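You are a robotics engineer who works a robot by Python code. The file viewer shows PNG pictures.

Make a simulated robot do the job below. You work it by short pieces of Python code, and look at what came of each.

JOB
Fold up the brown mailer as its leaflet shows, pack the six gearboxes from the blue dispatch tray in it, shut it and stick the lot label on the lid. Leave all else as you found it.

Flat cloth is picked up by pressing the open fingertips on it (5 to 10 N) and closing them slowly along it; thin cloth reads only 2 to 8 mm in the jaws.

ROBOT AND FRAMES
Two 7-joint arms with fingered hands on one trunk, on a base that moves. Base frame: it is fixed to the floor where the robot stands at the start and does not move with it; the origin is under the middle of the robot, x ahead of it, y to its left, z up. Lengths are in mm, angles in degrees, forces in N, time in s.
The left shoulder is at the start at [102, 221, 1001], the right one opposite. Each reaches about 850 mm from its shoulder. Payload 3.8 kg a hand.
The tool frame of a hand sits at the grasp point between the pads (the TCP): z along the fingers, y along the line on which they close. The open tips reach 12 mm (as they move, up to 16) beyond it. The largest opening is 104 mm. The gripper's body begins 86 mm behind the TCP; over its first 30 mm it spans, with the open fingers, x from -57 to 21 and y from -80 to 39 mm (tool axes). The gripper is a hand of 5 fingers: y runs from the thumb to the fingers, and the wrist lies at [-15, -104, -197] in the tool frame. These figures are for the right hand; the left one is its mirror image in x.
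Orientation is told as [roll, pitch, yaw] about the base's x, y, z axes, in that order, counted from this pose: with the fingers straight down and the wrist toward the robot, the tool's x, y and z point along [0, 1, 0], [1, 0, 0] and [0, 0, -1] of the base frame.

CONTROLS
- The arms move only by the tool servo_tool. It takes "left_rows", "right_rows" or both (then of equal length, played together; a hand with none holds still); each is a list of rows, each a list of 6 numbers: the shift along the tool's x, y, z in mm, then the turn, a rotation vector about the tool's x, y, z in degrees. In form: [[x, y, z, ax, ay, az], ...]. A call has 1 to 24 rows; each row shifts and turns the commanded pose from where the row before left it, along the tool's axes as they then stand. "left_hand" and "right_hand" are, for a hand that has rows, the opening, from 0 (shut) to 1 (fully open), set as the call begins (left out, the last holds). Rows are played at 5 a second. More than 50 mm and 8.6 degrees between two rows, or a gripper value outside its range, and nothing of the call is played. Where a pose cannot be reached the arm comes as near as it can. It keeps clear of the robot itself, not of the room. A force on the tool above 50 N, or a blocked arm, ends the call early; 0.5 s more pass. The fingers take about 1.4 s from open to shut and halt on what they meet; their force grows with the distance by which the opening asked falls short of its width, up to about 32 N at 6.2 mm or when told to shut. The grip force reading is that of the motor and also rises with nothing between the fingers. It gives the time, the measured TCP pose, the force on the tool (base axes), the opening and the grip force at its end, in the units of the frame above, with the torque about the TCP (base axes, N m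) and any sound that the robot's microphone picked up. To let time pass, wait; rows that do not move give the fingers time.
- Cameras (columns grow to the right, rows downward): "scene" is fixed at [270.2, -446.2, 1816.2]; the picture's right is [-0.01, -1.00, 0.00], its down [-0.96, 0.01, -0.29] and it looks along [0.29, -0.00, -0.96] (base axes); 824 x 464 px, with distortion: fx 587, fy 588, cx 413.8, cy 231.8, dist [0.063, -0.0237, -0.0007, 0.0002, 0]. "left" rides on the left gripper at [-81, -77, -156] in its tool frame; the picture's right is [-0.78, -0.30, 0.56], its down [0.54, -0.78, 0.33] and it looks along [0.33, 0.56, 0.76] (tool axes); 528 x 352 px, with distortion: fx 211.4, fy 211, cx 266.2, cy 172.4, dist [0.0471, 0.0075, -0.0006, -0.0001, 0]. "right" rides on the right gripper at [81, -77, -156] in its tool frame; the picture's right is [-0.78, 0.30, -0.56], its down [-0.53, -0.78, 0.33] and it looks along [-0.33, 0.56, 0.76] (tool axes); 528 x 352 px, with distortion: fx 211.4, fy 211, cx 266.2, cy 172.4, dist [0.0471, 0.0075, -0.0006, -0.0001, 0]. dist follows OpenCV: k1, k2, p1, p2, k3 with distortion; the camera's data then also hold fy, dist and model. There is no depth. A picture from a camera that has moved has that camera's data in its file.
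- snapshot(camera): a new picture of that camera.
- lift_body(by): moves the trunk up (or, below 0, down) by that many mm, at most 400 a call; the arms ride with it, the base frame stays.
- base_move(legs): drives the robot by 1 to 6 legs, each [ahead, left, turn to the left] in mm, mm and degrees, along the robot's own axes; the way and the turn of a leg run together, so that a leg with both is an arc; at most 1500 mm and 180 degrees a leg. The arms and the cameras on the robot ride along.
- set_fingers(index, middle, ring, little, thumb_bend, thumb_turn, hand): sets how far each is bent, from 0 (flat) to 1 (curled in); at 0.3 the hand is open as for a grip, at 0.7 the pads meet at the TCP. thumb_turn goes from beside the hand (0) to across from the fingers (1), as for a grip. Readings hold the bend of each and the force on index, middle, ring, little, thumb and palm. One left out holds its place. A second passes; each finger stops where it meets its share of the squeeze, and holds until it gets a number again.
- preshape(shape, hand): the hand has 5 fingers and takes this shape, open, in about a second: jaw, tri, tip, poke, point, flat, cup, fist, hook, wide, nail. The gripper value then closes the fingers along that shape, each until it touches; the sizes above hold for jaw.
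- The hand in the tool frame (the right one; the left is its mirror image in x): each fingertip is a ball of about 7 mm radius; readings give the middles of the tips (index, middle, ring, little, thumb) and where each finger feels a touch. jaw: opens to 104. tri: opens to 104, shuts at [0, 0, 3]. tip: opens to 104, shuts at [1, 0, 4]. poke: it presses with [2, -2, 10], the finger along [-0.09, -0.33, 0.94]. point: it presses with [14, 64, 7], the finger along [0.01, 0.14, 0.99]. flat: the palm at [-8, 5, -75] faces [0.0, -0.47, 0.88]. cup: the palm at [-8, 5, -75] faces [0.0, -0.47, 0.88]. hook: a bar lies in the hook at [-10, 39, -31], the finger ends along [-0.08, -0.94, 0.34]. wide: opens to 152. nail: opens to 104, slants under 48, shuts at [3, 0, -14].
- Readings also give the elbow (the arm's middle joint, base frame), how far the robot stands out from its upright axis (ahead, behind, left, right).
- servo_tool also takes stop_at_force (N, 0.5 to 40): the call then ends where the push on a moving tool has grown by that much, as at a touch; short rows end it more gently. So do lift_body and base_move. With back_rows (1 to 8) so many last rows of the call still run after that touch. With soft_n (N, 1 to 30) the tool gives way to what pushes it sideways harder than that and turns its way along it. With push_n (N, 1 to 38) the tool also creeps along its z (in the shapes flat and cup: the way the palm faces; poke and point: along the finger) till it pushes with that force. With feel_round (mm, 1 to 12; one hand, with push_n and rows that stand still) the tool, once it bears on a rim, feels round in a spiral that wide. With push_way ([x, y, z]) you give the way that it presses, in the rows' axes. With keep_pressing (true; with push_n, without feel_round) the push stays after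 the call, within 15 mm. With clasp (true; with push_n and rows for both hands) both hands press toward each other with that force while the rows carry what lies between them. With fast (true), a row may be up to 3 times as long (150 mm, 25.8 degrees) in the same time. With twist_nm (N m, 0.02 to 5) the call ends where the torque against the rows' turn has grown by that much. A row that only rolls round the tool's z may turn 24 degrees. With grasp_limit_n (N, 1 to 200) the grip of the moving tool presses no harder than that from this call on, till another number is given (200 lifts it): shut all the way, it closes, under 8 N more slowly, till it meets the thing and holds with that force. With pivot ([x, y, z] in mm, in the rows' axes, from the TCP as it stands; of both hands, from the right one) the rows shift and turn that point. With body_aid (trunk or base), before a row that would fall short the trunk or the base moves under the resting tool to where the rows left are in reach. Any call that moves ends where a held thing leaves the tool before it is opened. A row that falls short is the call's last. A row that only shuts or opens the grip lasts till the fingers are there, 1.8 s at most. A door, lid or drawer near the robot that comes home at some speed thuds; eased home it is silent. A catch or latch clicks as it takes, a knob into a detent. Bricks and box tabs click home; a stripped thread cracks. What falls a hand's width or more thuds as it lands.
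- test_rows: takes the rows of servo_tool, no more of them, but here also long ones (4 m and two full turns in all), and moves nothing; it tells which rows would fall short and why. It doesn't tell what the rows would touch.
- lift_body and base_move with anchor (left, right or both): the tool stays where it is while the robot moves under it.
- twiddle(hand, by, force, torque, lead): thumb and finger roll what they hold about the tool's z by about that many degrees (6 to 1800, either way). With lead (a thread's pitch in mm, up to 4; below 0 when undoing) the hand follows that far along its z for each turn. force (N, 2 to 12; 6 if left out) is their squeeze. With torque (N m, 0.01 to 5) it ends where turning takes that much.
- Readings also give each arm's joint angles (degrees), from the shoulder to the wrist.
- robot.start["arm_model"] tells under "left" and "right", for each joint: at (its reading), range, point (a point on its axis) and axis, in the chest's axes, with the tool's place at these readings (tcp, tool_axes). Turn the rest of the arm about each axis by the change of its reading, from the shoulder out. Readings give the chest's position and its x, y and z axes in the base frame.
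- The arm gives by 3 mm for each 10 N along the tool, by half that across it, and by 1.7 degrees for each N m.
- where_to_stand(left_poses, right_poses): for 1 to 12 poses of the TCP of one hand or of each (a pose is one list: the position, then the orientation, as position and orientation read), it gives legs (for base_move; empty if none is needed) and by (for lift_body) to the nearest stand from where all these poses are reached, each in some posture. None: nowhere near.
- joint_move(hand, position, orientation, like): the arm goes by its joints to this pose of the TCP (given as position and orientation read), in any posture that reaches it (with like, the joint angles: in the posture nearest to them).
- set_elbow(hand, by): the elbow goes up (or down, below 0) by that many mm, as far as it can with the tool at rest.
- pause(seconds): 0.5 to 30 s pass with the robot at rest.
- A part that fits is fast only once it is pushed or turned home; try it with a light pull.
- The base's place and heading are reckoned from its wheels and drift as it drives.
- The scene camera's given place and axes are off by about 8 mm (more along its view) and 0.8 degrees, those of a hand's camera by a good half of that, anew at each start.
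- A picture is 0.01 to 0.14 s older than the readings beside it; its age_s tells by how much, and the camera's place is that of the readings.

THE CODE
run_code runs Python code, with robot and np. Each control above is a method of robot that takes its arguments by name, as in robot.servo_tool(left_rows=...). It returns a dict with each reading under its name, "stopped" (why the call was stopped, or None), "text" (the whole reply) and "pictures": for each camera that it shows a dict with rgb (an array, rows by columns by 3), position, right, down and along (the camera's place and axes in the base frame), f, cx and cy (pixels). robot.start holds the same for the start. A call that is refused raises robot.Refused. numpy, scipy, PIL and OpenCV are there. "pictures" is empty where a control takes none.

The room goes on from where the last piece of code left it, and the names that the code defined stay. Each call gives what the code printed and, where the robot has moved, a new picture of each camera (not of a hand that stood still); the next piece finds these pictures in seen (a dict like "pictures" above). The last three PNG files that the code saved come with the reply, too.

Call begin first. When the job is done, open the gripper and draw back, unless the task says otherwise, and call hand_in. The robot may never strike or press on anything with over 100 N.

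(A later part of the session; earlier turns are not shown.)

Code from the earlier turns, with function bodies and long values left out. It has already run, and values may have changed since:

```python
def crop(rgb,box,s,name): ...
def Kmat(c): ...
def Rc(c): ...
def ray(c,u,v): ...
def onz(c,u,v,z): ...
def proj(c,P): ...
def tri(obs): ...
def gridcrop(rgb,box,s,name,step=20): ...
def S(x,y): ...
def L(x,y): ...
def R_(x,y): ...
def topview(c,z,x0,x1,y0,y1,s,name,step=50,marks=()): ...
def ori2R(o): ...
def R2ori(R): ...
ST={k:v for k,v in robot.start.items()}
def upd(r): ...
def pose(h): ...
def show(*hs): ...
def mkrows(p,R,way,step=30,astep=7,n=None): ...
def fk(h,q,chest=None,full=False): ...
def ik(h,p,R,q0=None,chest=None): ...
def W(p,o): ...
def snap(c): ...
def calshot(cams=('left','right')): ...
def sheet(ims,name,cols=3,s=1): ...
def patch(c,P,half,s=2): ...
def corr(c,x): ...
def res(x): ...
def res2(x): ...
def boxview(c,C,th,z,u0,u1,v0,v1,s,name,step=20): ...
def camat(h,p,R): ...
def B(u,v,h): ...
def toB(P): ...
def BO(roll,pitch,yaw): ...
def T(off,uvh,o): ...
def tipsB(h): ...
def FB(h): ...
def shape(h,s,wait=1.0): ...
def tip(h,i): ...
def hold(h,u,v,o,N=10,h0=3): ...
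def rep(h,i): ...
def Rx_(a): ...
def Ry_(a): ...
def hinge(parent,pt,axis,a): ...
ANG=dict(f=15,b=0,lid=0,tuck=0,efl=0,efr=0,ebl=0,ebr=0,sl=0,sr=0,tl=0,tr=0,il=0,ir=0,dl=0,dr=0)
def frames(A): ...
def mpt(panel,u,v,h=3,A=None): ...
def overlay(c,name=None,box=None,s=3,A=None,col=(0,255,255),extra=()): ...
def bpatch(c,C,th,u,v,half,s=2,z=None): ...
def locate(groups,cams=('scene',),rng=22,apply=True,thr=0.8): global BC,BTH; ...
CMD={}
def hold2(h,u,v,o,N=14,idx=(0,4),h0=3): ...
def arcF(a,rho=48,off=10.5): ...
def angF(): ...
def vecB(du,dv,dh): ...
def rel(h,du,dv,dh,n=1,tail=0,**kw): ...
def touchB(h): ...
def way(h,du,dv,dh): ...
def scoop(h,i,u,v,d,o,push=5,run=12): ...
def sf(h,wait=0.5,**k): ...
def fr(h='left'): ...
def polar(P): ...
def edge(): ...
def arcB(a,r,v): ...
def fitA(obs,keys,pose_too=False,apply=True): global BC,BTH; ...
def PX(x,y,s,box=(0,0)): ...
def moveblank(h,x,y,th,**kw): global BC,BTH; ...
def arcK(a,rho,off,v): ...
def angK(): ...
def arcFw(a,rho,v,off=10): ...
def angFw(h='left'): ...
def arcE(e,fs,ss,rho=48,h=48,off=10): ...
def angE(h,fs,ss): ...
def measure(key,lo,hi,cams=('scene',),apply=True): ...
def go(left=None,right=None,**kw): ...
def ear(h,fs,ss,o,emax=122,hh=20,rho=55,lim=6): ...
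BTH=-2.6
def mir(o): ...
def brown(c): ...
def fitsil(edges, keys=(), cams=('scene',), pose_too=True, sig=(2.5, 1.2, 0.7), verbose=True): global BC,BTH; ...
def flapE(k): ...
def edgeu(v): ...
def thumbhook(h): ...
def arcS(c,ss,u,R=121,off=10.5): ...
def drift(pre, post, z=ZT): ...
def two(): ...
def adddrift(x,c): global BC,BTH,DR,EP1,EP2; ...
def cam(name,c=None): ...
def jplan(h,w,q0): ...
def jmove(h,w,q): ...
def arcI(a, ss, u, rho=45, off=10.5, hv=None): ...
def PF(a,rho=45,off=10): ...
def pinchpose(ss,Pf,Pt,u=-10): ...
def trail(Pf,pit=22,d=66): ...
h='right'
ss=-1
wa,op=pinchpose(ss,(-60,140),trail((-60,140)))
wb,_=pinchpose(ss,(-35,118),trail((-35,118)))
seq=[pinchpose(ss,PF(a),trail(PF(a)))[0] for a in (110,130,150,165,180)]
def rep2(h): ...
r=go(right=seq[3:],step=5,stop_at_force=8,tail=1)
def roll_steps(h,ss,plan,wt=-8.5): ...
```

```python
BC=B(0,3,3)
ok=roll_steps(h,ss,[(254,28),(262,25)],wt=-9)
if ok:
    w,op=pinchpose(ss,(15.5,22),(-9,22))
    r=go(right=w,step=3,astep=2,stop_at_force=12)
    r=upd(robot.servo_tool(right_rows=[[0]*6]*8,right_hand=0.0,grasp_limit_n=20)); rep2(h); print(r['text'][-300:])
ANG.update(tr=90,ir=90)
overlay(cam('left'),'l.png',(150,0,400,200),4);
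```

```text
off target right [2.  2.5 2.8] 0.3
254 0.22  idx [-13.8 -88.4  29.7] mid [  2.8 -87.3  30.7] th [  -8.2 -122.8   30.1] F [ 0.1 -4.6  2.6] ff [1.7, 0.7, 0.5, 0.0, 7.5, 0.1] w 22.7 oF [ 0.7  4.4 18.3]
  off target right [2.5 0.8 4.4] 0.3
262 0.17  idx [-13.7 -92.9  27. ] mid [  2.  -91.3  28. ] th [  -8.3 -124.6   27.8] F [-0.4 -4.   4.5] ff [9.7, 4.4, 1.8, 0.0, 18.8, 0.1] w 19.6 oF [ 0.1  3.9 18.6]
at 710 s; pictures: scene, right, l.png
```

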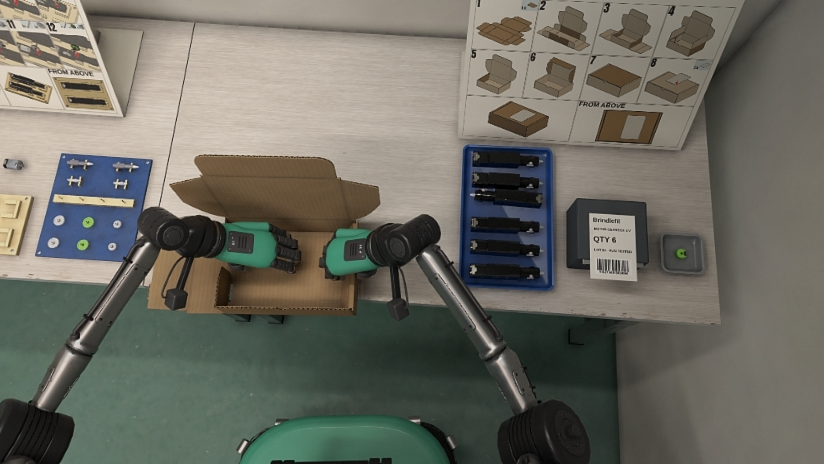

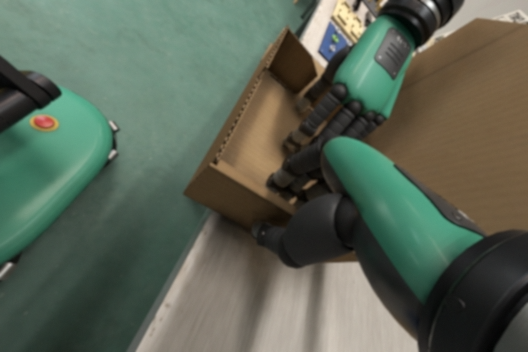

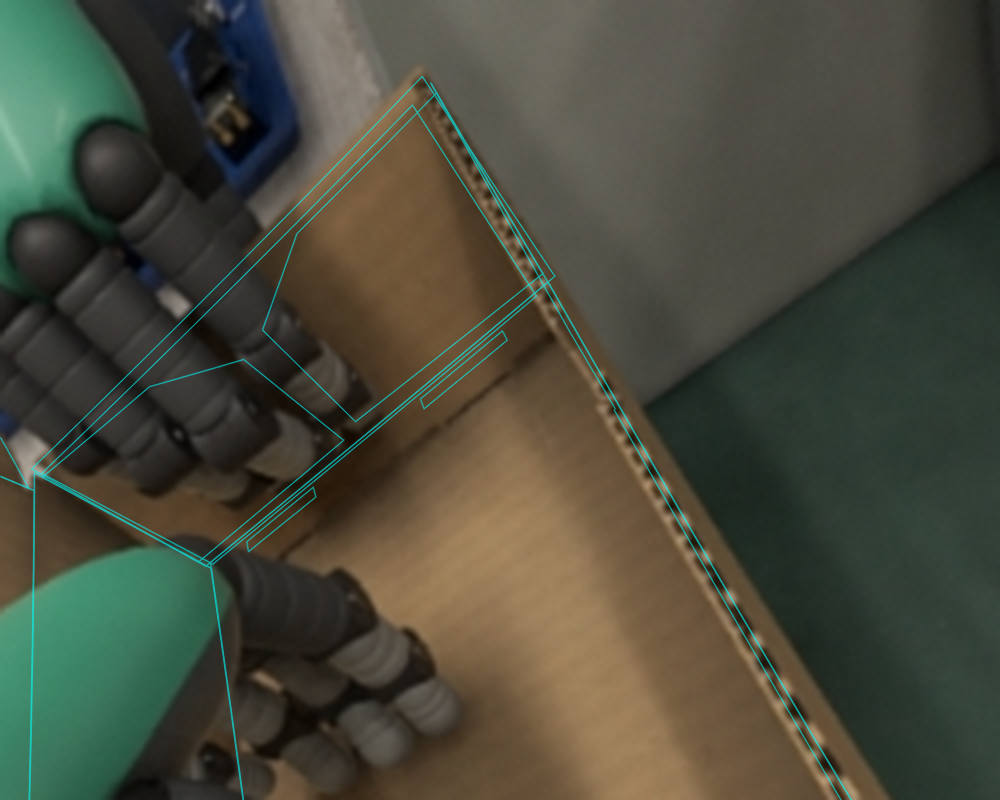

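```python
rel('right',0,-3,2,2,tail=2); rep2(h)
r=upd(robot.servo_tool(right_rows=[[0]*6]*8,right_hand=0.0,grasp_limit_n=200)); rep2(h); print(r['text'][-200:])
overlay(cam('left'),'l.png',(150,0,400,200),4);
```

```text
idx [-14.6 -92.8  26.5] mid [  2.3 -91.5  26.1] th [  -8.7 -124.8   26.7] F [ 0.4  3.1 -0.2] ff [7.2, 4.4, 2.3, 0.0, 10.7, 0.0] w 19.0 oF [-0.   2.6 19.8]
  idx [ -15.2 -105.    27.7] mid [   2.2 -104.3   28.8] th [  -9.  -123.6   28.3] F [-0.2 -7.7  0.6] ff [10.6, 3.8, 1.1, 0.0, 23.2, 0.0] w 13.7 oF [ 0.5  3.8 19.5]
heading: [21.2, -258.8, -0.4]
stands out: [558.0, 364.0, 416.0, 437.0]
chest position: [18.9, -257.6, 1186.1]
chest axes: [[0.9948, -0.0042, -0.1018], [0.0043, 1.0, 0.0007], [0.1018, -0.0012, 0.9948]]
at 714 s; pictures: scene, right, l.png
```

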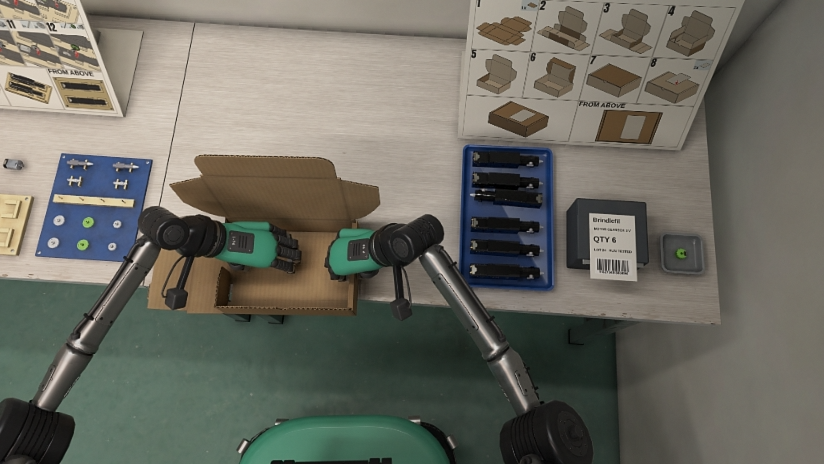

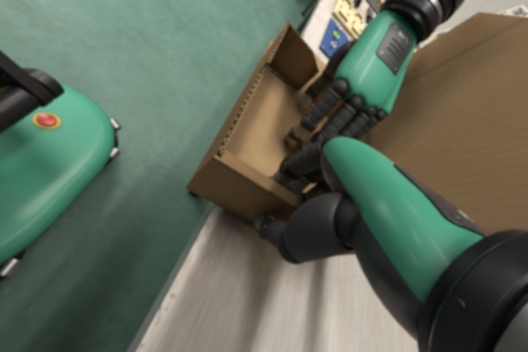

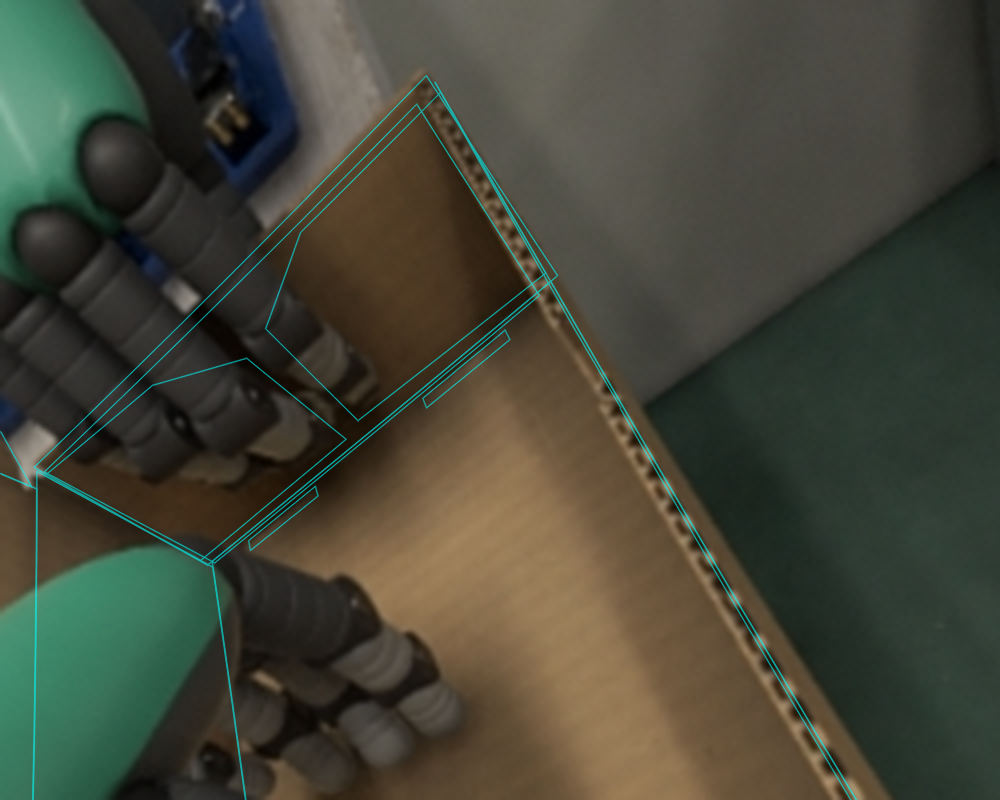

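```python
print([l for l in r['text'].split('\n') if not l.startswith(('left','right'))], [k for k in r.keys() if not k.startswith(('left','right'))])
rel('right',0,-2,0,2,tail=3); rep2(h)
r=upd(robot.servo_tool(right_rows=[[0]*6]*5,right_hand=0.2)); rep2(h)
r=upd(robot.servo_tool(right_rows=[[0]*6]*5,right_hand=0.4)); rep2(h)
overlay(cam('left'),'l.png',(150,0,400,200),4);
```

```text
['time_s: 713.7', 'trunk travel left (down, up): [-260.0, 197.0]', 'robot x, y, heading: [21.2, -258.8, -0.4]', 'stands out: [558.0, 364.0, 416.0, 437.0]', 'chest position: [18.9, -257.6, 1186.1]', 'chest axes: [[0.9948, -0.0042, -0.1018], [0.0043, 1.0, 0.0007], [0.1018, -0.0012, 0.9948]]'] ['stopped', 'text', 'time_s', 'trunk travel left (down, up)', 'robot x, y, heading', 'stands out', 'chest position', 'chest axes', 'pictures']
  idx [ -12.3 -104.9   26.7] mid [   1.  -105.3   27. ] th [  -9.3 -123.    28.3] F [ 0.4 -3.2  0.3] ff [11.9, 5.4, 2.8, 2.1, 26.2, 0.0] w 11.7 oF [ 1.6  4.3 17.8]
TXT: heard: click, click, click, click
  idx [-15.7 -98.6  25.2] mid [  0.5 -98.8  26.3] th [ -10.1 -135.    25.3] F [-0.1  0.5  0.7] ff [0.0, 0.0, 0.1, 0.0, 0.1, 0.1] w 21.5 oF [ 0.4  3.4 20. ]
  idx [-16.6 -87.7  25.4] mid [  1.5 -89.6  26.1] th [ -10.1 -144.9   24.5] F [-0.3  0.8  1.1] ff [0.0, 0.0, 0.0, 0.0, 0.1, 0.0] w 40.9 oF [-0.   2.3 18.4]
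at 720 s; pictures: scene, right, l.png
```

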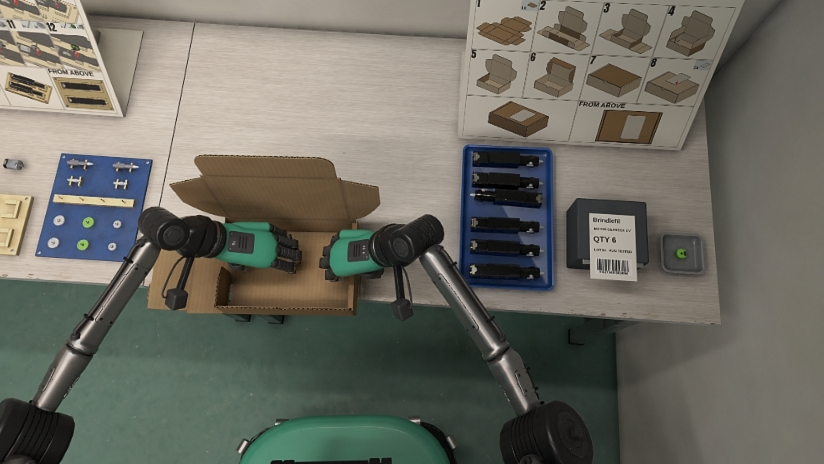

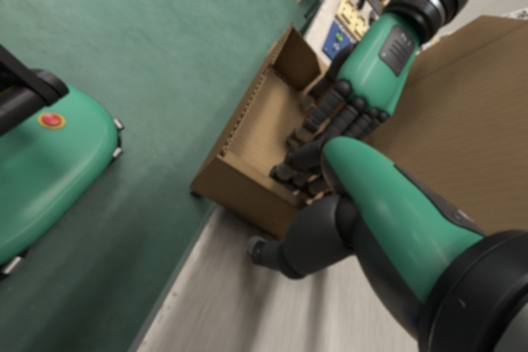

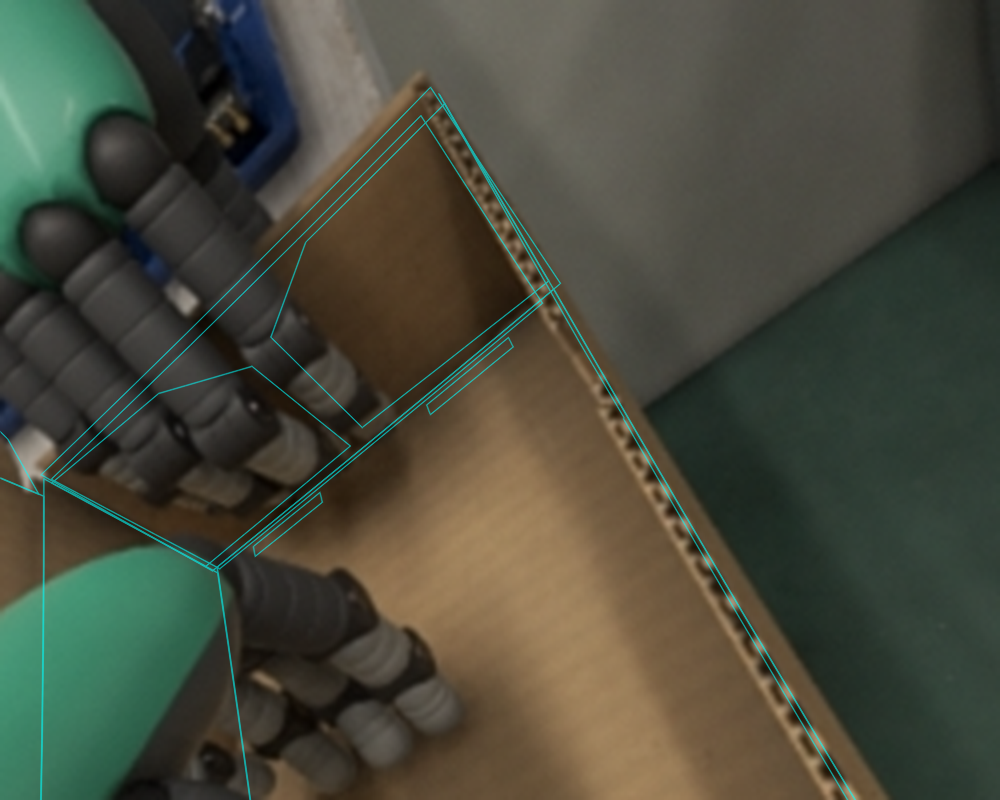

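```python
rel('left',0,0,20,4); CMD.pop('left',None)
go(left=[T([0,0,0],(0,45,110),(0,0,-88)),T([0,0,0],(-20,210,140),(0,0,-60))],right=T([0,0,0],(-10,-116,115),(0,0,88)),step=20)
go(right=T([0,0,0],(-10,-200,140),(0,0,80)),right_hand=0.62,tail=2)
LIDE=[('dl',(265,160),(284,105)),('dl',(207,160),(265,160)),('dr',(265,-160),(284,-105)),('dr',(207,-160),(265,-160)),('tuck',(350,-80),(350,80)),('tuck',(293,100),(333,99)),('tuck',(293,-100),(333,-99))]
fitsil(flapE('l')+[('base',(-77,-110),(-77,110))]+LIDE,keys=('lid',))
overlay(cam('scene'),'s.png',(140,100,480,370)); crop(snap('left')['rgb'],(200,0,450,250),4,'l.png')
```

```text
box [ 511.1 -226.7  782.5] -1.95 {'lid': -7.1} score 0.26
at 727 s; pictures: scene, right, left, s.png, l.png
```

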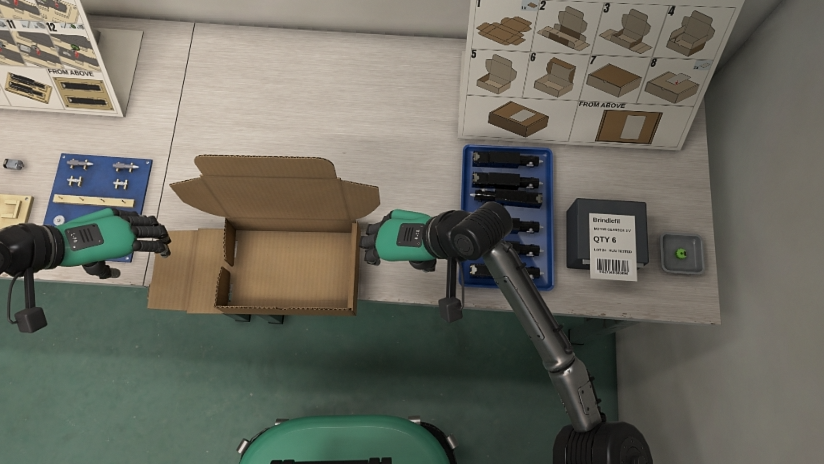

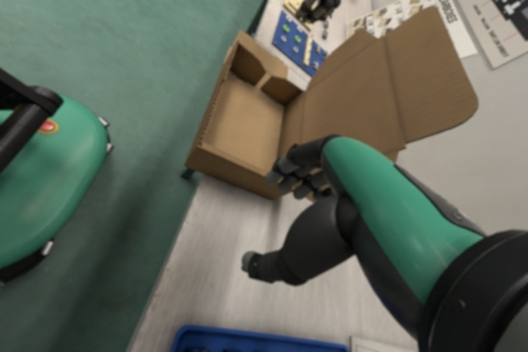

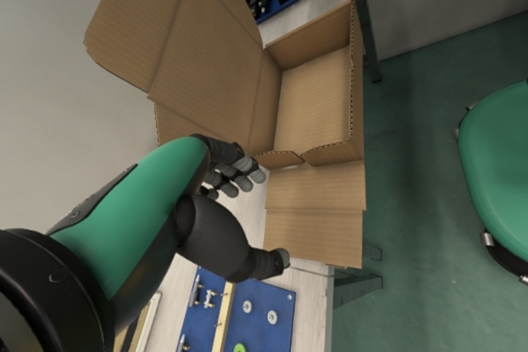

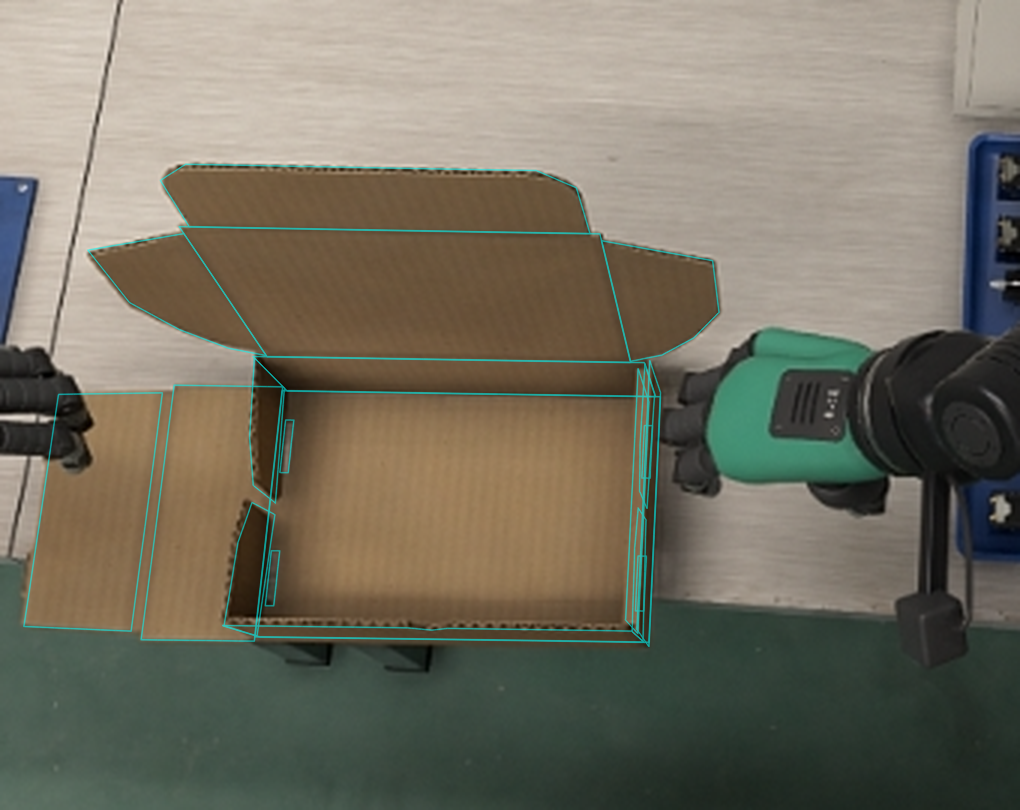

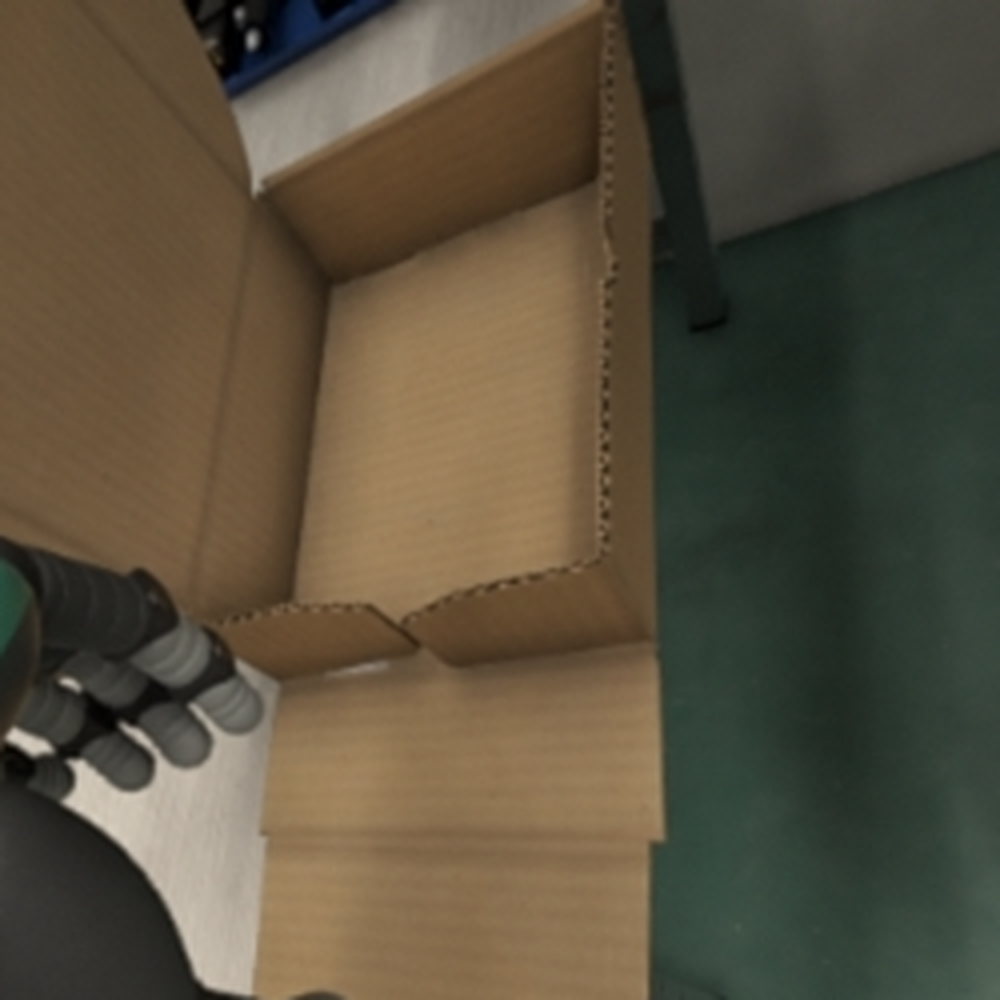

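```python
fitsil(flapE('l')+[('base',(-77,-110),(-77,110)),('sr',(-70,-180),(70,-180))])
print(edgeu(240))
go(right=T([0,0,2],(0,-45,110),(0,-0.5,88)))
hold2('right',0,-45,(0,-0.5,88),N=20)
h='left'; ss=1
thumbhook(h)
oT=(0,-15,-12); ue=edgeu(238)
ws=[T(tip(h,4),(-95,238,70),oT),T(tip(h,4),(-92,238,-11),oT),T(tip(h,4),(ue-15,238,-11),oT)]+[T(tip(h,4),arcS(c,1,-58,114),oT) for c in (30,60,95)]+[T(tip(h,4),arcI(180,1,-56,42),oT)]
go(left=ws,test=True); show('left')
overlay(cam('scene'),'s.png',(140,100,480,370));
```

```text
box [ 510.2 -225.9  782.5] -2.41 {} score 0.224
-41.087188199353484
STOPPED: stopped in row 6 (right hand): the force on the tool changed by as much as was asked; the commanded pose now lies on the row's line, as far along as the tool got
hold right [[ -1.2  -3.4  11.3]
 [  2.5 -83.8  11.3]] [-2.5 -1.9 18.7] [3.1, 4.6, 0.1, 0.1, 11.5, 0.0]
left nail [[-0.6, 56.7, 3.9], [8.8, -4.7, -47.2], [25.9, -7.6, -54.6], [37.0, -7.9, -61.4], [0.2, -59.6, 1.0]]
[[-12.9, 95.9, -24.7], [9.6, 104.9, -19.7], [33.1, 96.2, -22.0], [52.7, 76.0, -35.8], [-0.8, -28.4, -14.9]]
every row is in reach
left p [498.4 -14.5 918. ] o [  0.    0.  -63.6] F [ 0.8  0.3 -0.1] w 110.5 ff [0.0, 0.0, 0.0, 0.0, 0.0, 0.0] q [32, 54, -20, 104, 83, -78, -38]
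at 743 s; pictures: scene, right, left, s.png
```

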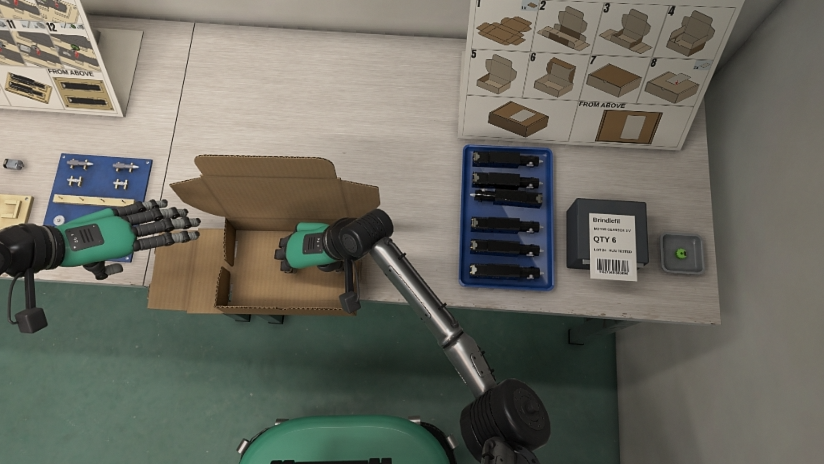

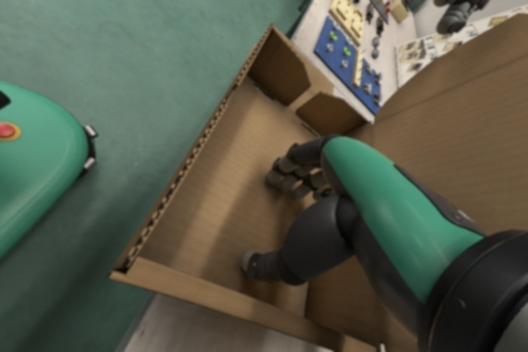

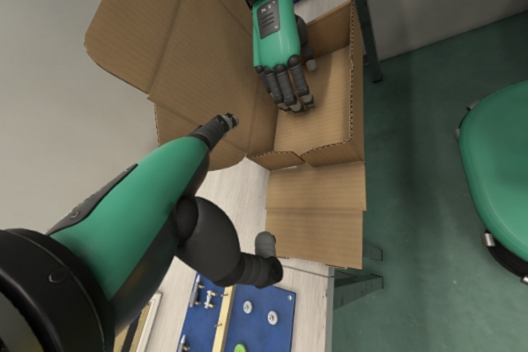

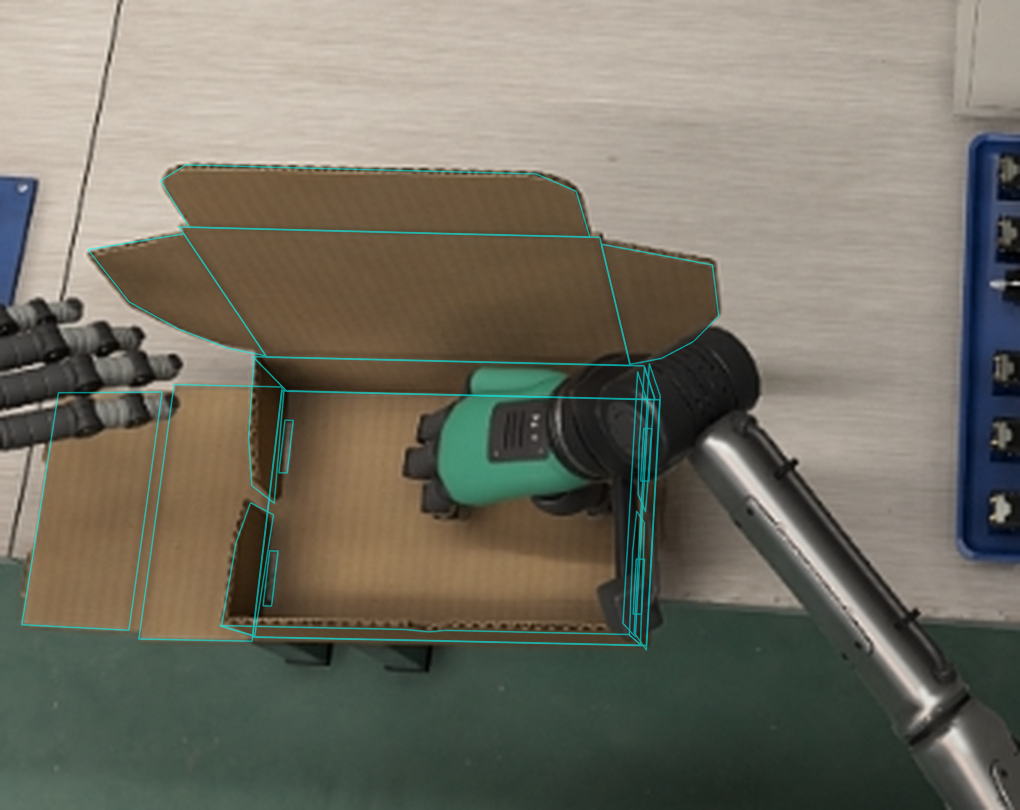

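```python
go(left=ws[0]); r=go(left=ws[1],step=10,stop_at_force=3); assert not r['stopped']
r=go(left=ws[2],step=4,stop_at_force=3,tail=1); rep(h,4); assert not r['stopped']
r=go(left=[T(tip(h,4),(-58,237,11),oT),T(tip(h,4),(-58,235,15),oT)],step=4,stop_at_force=6); rep(h,4); assert not r['stopped']
for cs in ((20,30),(40,50),(60,70),(80,90)):
    r=go(left=[T(tip(h,4),arcS(c,1,-58,114),oT) for c in cs],step=6,stop_at_force=6,tail=1); print(cs[-1],end=' '); rep(h,4); print('   ',touchB(h)); assert not r['stopped']
for As in ((105,120),(135,150),(165,180)):
    r=go(left=[T(tip(h,4),arcI(a,1,-56,42),oT) for a in As],step=5,stop_at_force=8,tail=1); print(As[-1],end=' '); rep(h,4); print('   ',touchB(h)); assert not r['stopped']
overlay(cam('left'),'l.png',None,2,A=dict(sl=90,tl=45,il=45)); overlay(cam('right'),'r.png',(150,0,400,200),4,A=dict(sl=90,tl=45,il=45));
```

```text
left tip [-60.4 238.6 -11.6] F [-2.7  0.5 -0.2] ff [0.0, 0.0, 0.1, 0.1, 2.3, 0.0] other F [ 0.4  1.2 18.3]
left tip [-60.2 236.7  14.3] F [-1.3 -0.5 -0.7] ff [0.1, 0.0, 0.1, 0.0, 1.3, 0.1] other F [ 1.7 -0.  20.5]
30 left tip [-56.7 222.4  46.6] F [-3.5  1.6 -0.4] ff [0.1, 0.1, 0.0, 0.0, 5.2, 0.0] other F [ 1.7 -0.2 20.2]
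    [None, None, None, None, [-70.0, 228.5, 61.7]]
50 left tip [-56.6 196.3  82.9] F [-1.1 -0.1 -1.2] ff [0.1, 0.1, 0.0, 0.1, 2.6, 0.0] other F [ 0.1  0.7 21.4]
    [None, None, None, None, [-57.0, 190.7, 86.7]]
70 left tip [-56.7 164.3 105.1] F [ 0.2  1.7 -1.3] ff [0.1, 0.0, 0.0, 0.0, 1.0, 0.0] other F [ 1.1  1.3 19.7]
    [None, None, None, None, [-55.7, 157.6, 106.3]]
90 left tip [-56.  125.5 114.3] F [ 0.5  0.2 -1.4] ff [0.0, 0.1, 0.0, 0.1, 0.9, 0.0] other F [-0.6 -0.1 20.6]
    [None, None, None, None, [-51.9, 118.6, 110.1]]
120 left tip [-55.6 104.5 115.8] F [-0.2  1.9  1.3] ff [0.0, 0.0, 0.1, 0.1, 2.3, 0.0] other F [ 0.  -0.8 18.6]
    [None, None, None, None, [-49.7, 97.4, 110.0]]
150 left tip [-53.   82.3 103.7] F [-0.2  2.9  2.2] ff [0.1, 0.0, 0.0, 0.0, 2.8, 0.0] other F [ 0.1 -0.2 20.6]
    [None, None, None, None, [-53.5, 77.1, 96.3]]
180 left tip [-53.9  70.4  82.6] F [0.3 0.3 2.9] ff [0.1, 0.1, 0.1, 0.0, 2.4, 0.0] other F [ 0.1  0.1 18.5]
    [None, None, None, None, [-54.5, 69.9, 74.0]]
at 767 s; pictures: scene, left, l.png, r.png
```

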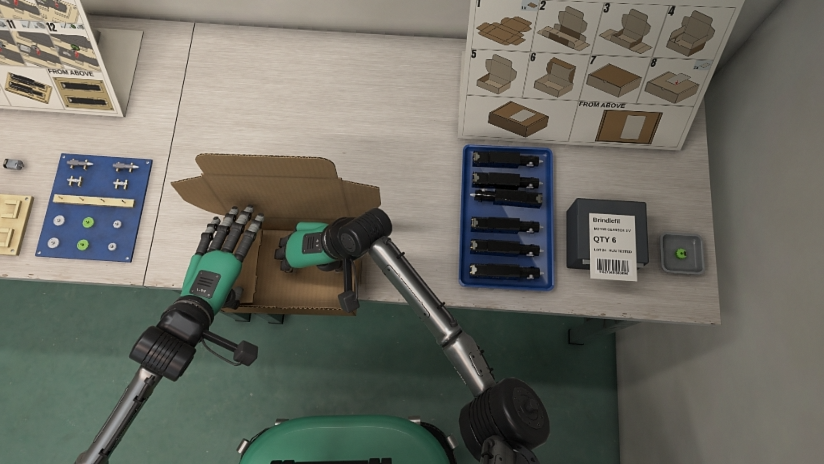

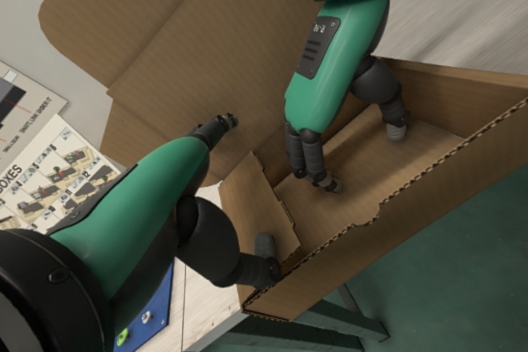

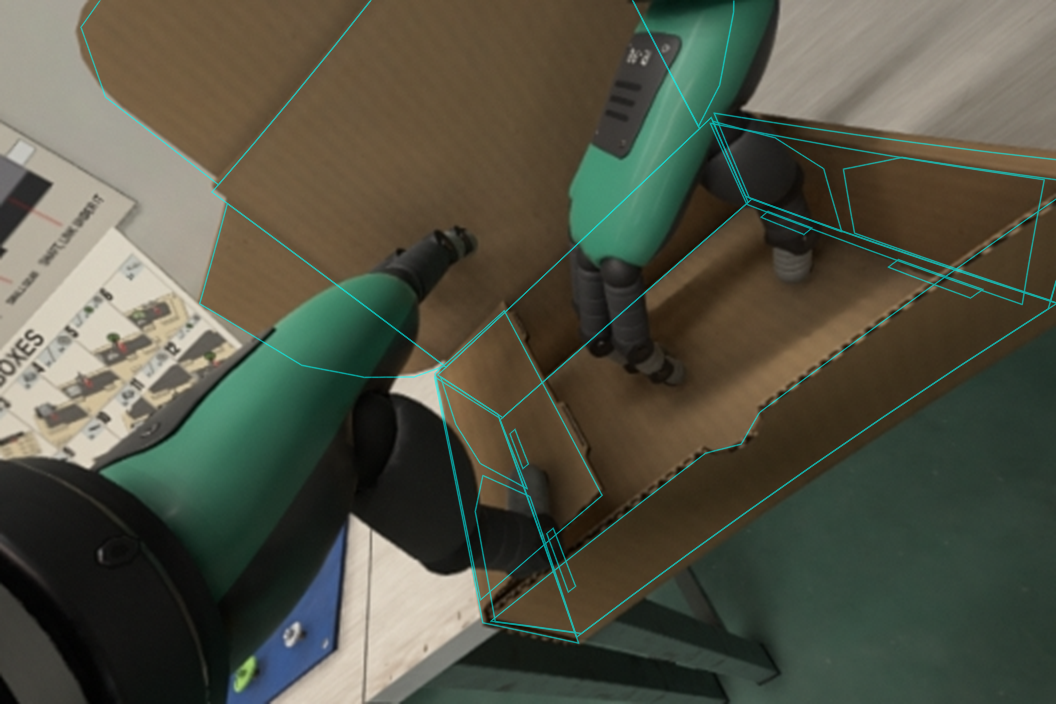

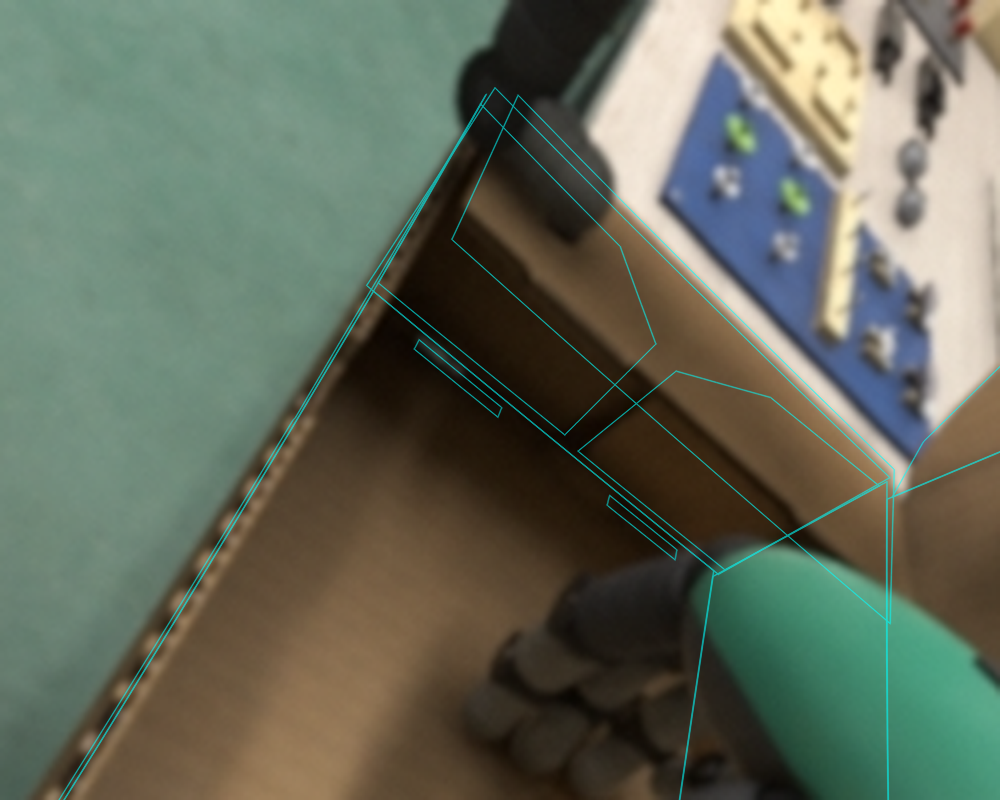

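```python
BC=B(-1,-1.5,3); BTH-=0.5
go(left=[T(tip(h,4),arcI(a,1,-56,42),oT) for a in (165,150,135,120,105)]+[T(tip(h,4),arcS(c,1,-58,108),oT) for c in (85,75,65)],step=7,tail=1); rep(h,4)
go(left=[T(tip(h,4),(-92,180,100),oT)],step=10)
go(left=T(tip(h,4),(-85,235,115),(0,-15,-30)),tail=1)
shape(h,'jaw',0.5)
wa,op=pinchpose(ss,(-60,140),trail((-60,140)))
wb,_=pinchpose(ss,(-35,118),trail((-35,118)))
seq=[pinchpose(ss,PF(a),trail(PF(a)))[0] for a in (110,130,150,165,180)]
go(left=[wa,wb]+seq+[pinchpose(ss,PF(270),(-10,24))[0]],test=True)
go(left=wa,left_hand=op,tail=3); print(tipsB(h)); show(h)
ANG.update(sl=62,tl=28,il=28)
overlay(cam('right'),'r.png',(150,0,400,200),4); overlay(cam('scene'),'s.png',(140,100,480,370));
```

```text
left tip [-57.8 171.1  94.3] F [ 0.1 -0.6  0.5] ff [0.0, 0.0, 0.0, 0.0, 0.0, 0.0] other F [ 0.7 -1.2 19.4]
left jaw [[-6.3, 59.5, 3.6], [10.7, 59.9, 4.0], [27.5, 59.7, 0.3], [44.0, 55.6, -18.0], [0.4, -60.6, 1.0]]
every row is in reach
[[-17.2 175.7 138.9]
 [ -0.5 176.1 138.9]
 [ 16.2 177.  142.7]
 [ 31.3 180.  155.2]
 [-11.2 237.2 115.2]]
left p [507.9 -19.2 909.7] o [ -0.2 -22.2 -92.8] F [0.4 0.3 0.6] w 50.4 ff [0.1, 0.0, 0.0, 0.0, 0.1, 0.1] q [40, 44, -21, 76, 108, -93, -81]
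at 778 s; pictures: scene, left, r.png, s.png
```

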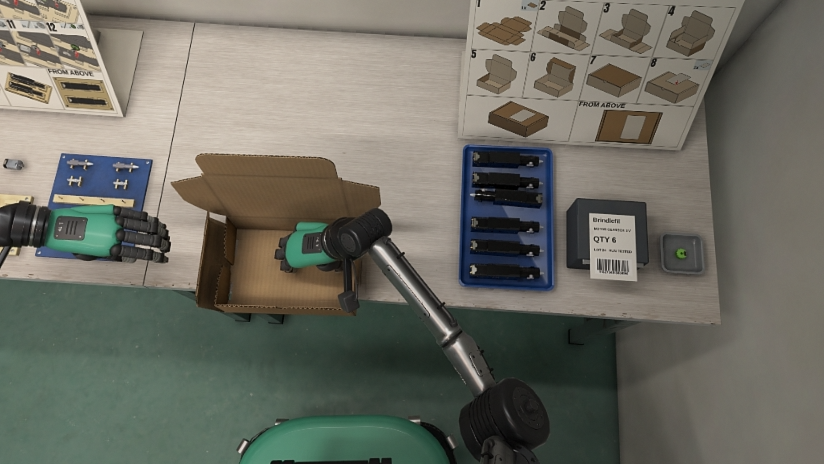

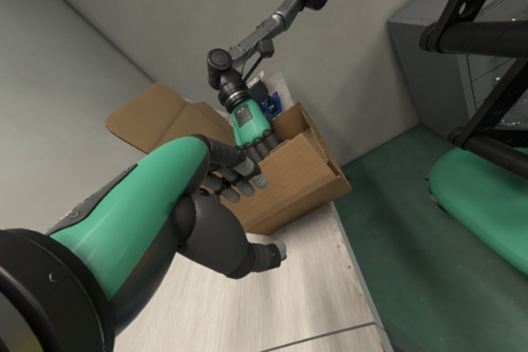

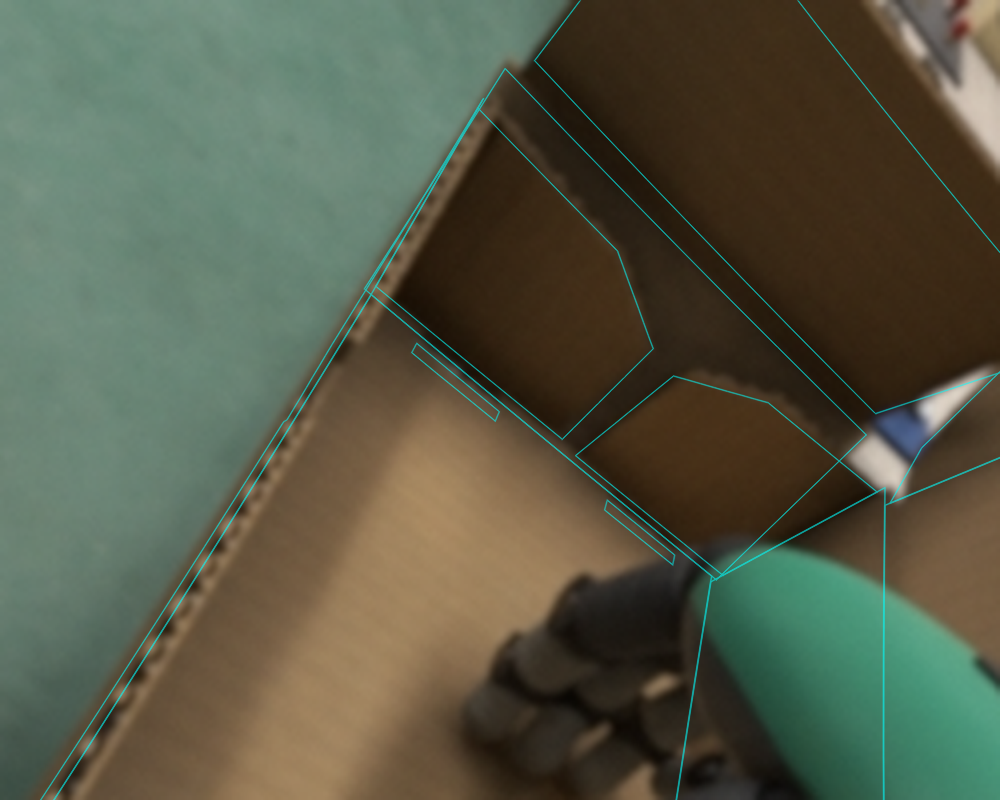

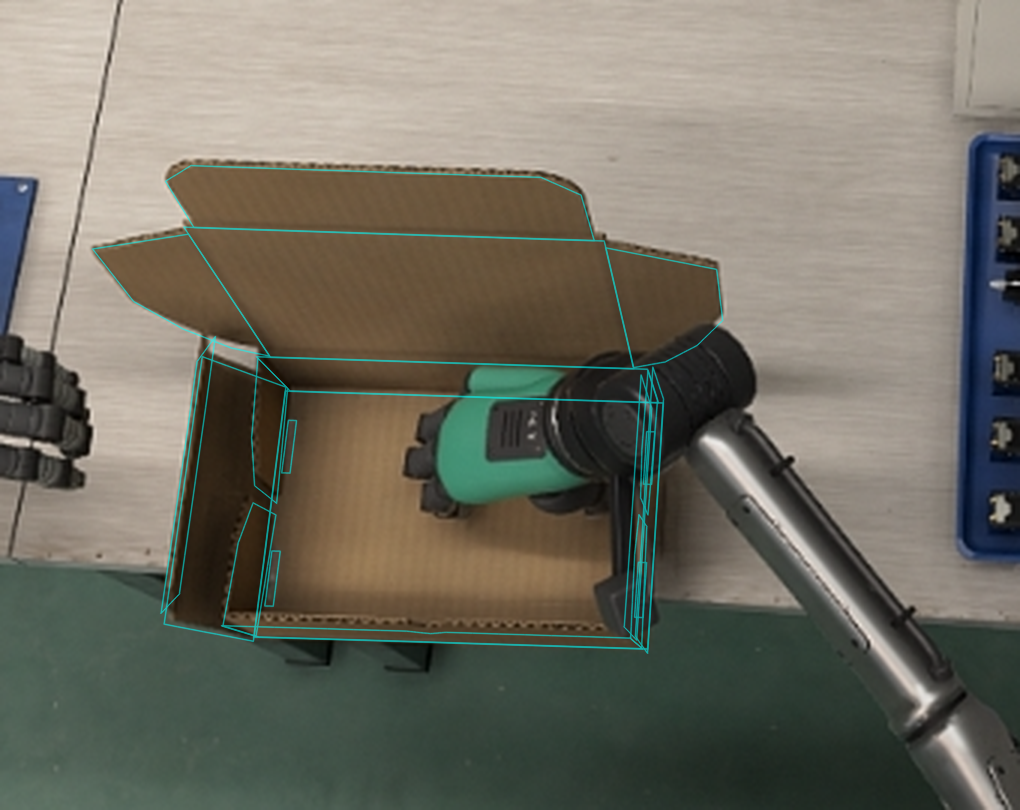

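```python
ANG['f']=90
r=go(left=[wb]+seq[:3],step=6,stop_at_force=8); rep2(h); assert not r['stopped']
r=go(left=seq[3:],step=5,stop_at_force=8,tail=1); rep2(h); print(touchB(h)); assert not r['stopped']
ok=roll_steps(h,ss,[(195,53),(210,47),(222,42),(234,37),(245,32),(254,29)],wt=-9)
ANG.update(sl=90,tl=82,il=82)
overlay(cam('right'),'r.png',(150,0,400,200),4);
```

```text
idx [-17.1  78.5 104.3] mid [ -1.4  79.4 103.7] th [-11.2 139.9  80.6] F [0.4 0.3 0.4] ff [1.1, 0.0, 0.0, 0.0, 0.0, 0.0] w 51.3 oF [ 1.1  0.7 20.4]
  idx [-16.2  64.8  82.2] mid [ 0.9 64.4 82.4] th [-10.5 127.7  57.5] F [0.1 0.7 2.1] ff [0.0, 2.2, 0.1, 0.0, 0.1, 0.1] w 50.5 oF [ 0.8 -0.1 19.2]
[None, [-1.3, 62.3, 74.8], None, None, None]
195 0.45  idx [-19.2  64.3  68.4] mid [-1.8 64.3 68.1] th [-12.5 125.8  50.6] F [-0.4 -0.8  2. ] ff [0.1, 1.3, 0.1, 0.0, 0.1, 0.1] w 48.3 oF [ 1.4 -0.5 19.8]
210 0.42  idx [-16.3  66.3  56.2] mid [ 0.2 64.7 56.5] th [-11.2 124.9  46.4] F [-0.2  0.5  1.8] ff [0.0, 1.8, 0.0, 0.1, 0.0, 0.0] w 44.4 oF [ 0.3  0.  20.6]
222 0.38  idx [-16.1  69.1  47.7] mid [ 1.4 68.7 48.2] th [ -9.9 123.7  41.6] F [ 1.6 -0.9  2.4] ff [0.4, 2.1, 0.0, 0.1, 0.0, 0.0] w 40.2 oF [ 0.2  0.1 18.1]
234 0.33  idx [-16.8  76.9  40.2] mid [-0.1 75.8 39.1] th [-10.8 121.9  37.1] F [0.4 1.4 0.6] ff [2.0, 0.7, 0.4, 0.0, 4.8, 0.0] w 31.7 oF [-0.3 -0.6 19.2]
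  off target left [-3.2 -2.4  1. ] 0.3
245 0.27  idx [-17.   84.4  31.7] mid [-0.1 82.1 31.3] th [-11.9 122.2  32.1] F [-0.6  2.4  0.5] ff [2.2, 0.8, 0.3, 0.0, 5.4, 0.1] w 25.9 oF [-0.4 -0.  19.7]
254 0.22  idx [-17.3  87.1  27.8] mid [-0.4 87.  27.4] th [-10.7 123.6  27.9] F [ 0.2 -0.8  1.6] ff [1.9, 1.0, 0.1, 0.0, 2.4, 0.0] w 21.7 oF [ 0.4  0.3 19.6]
at 799 s; pictures: scene, left, r.png
```

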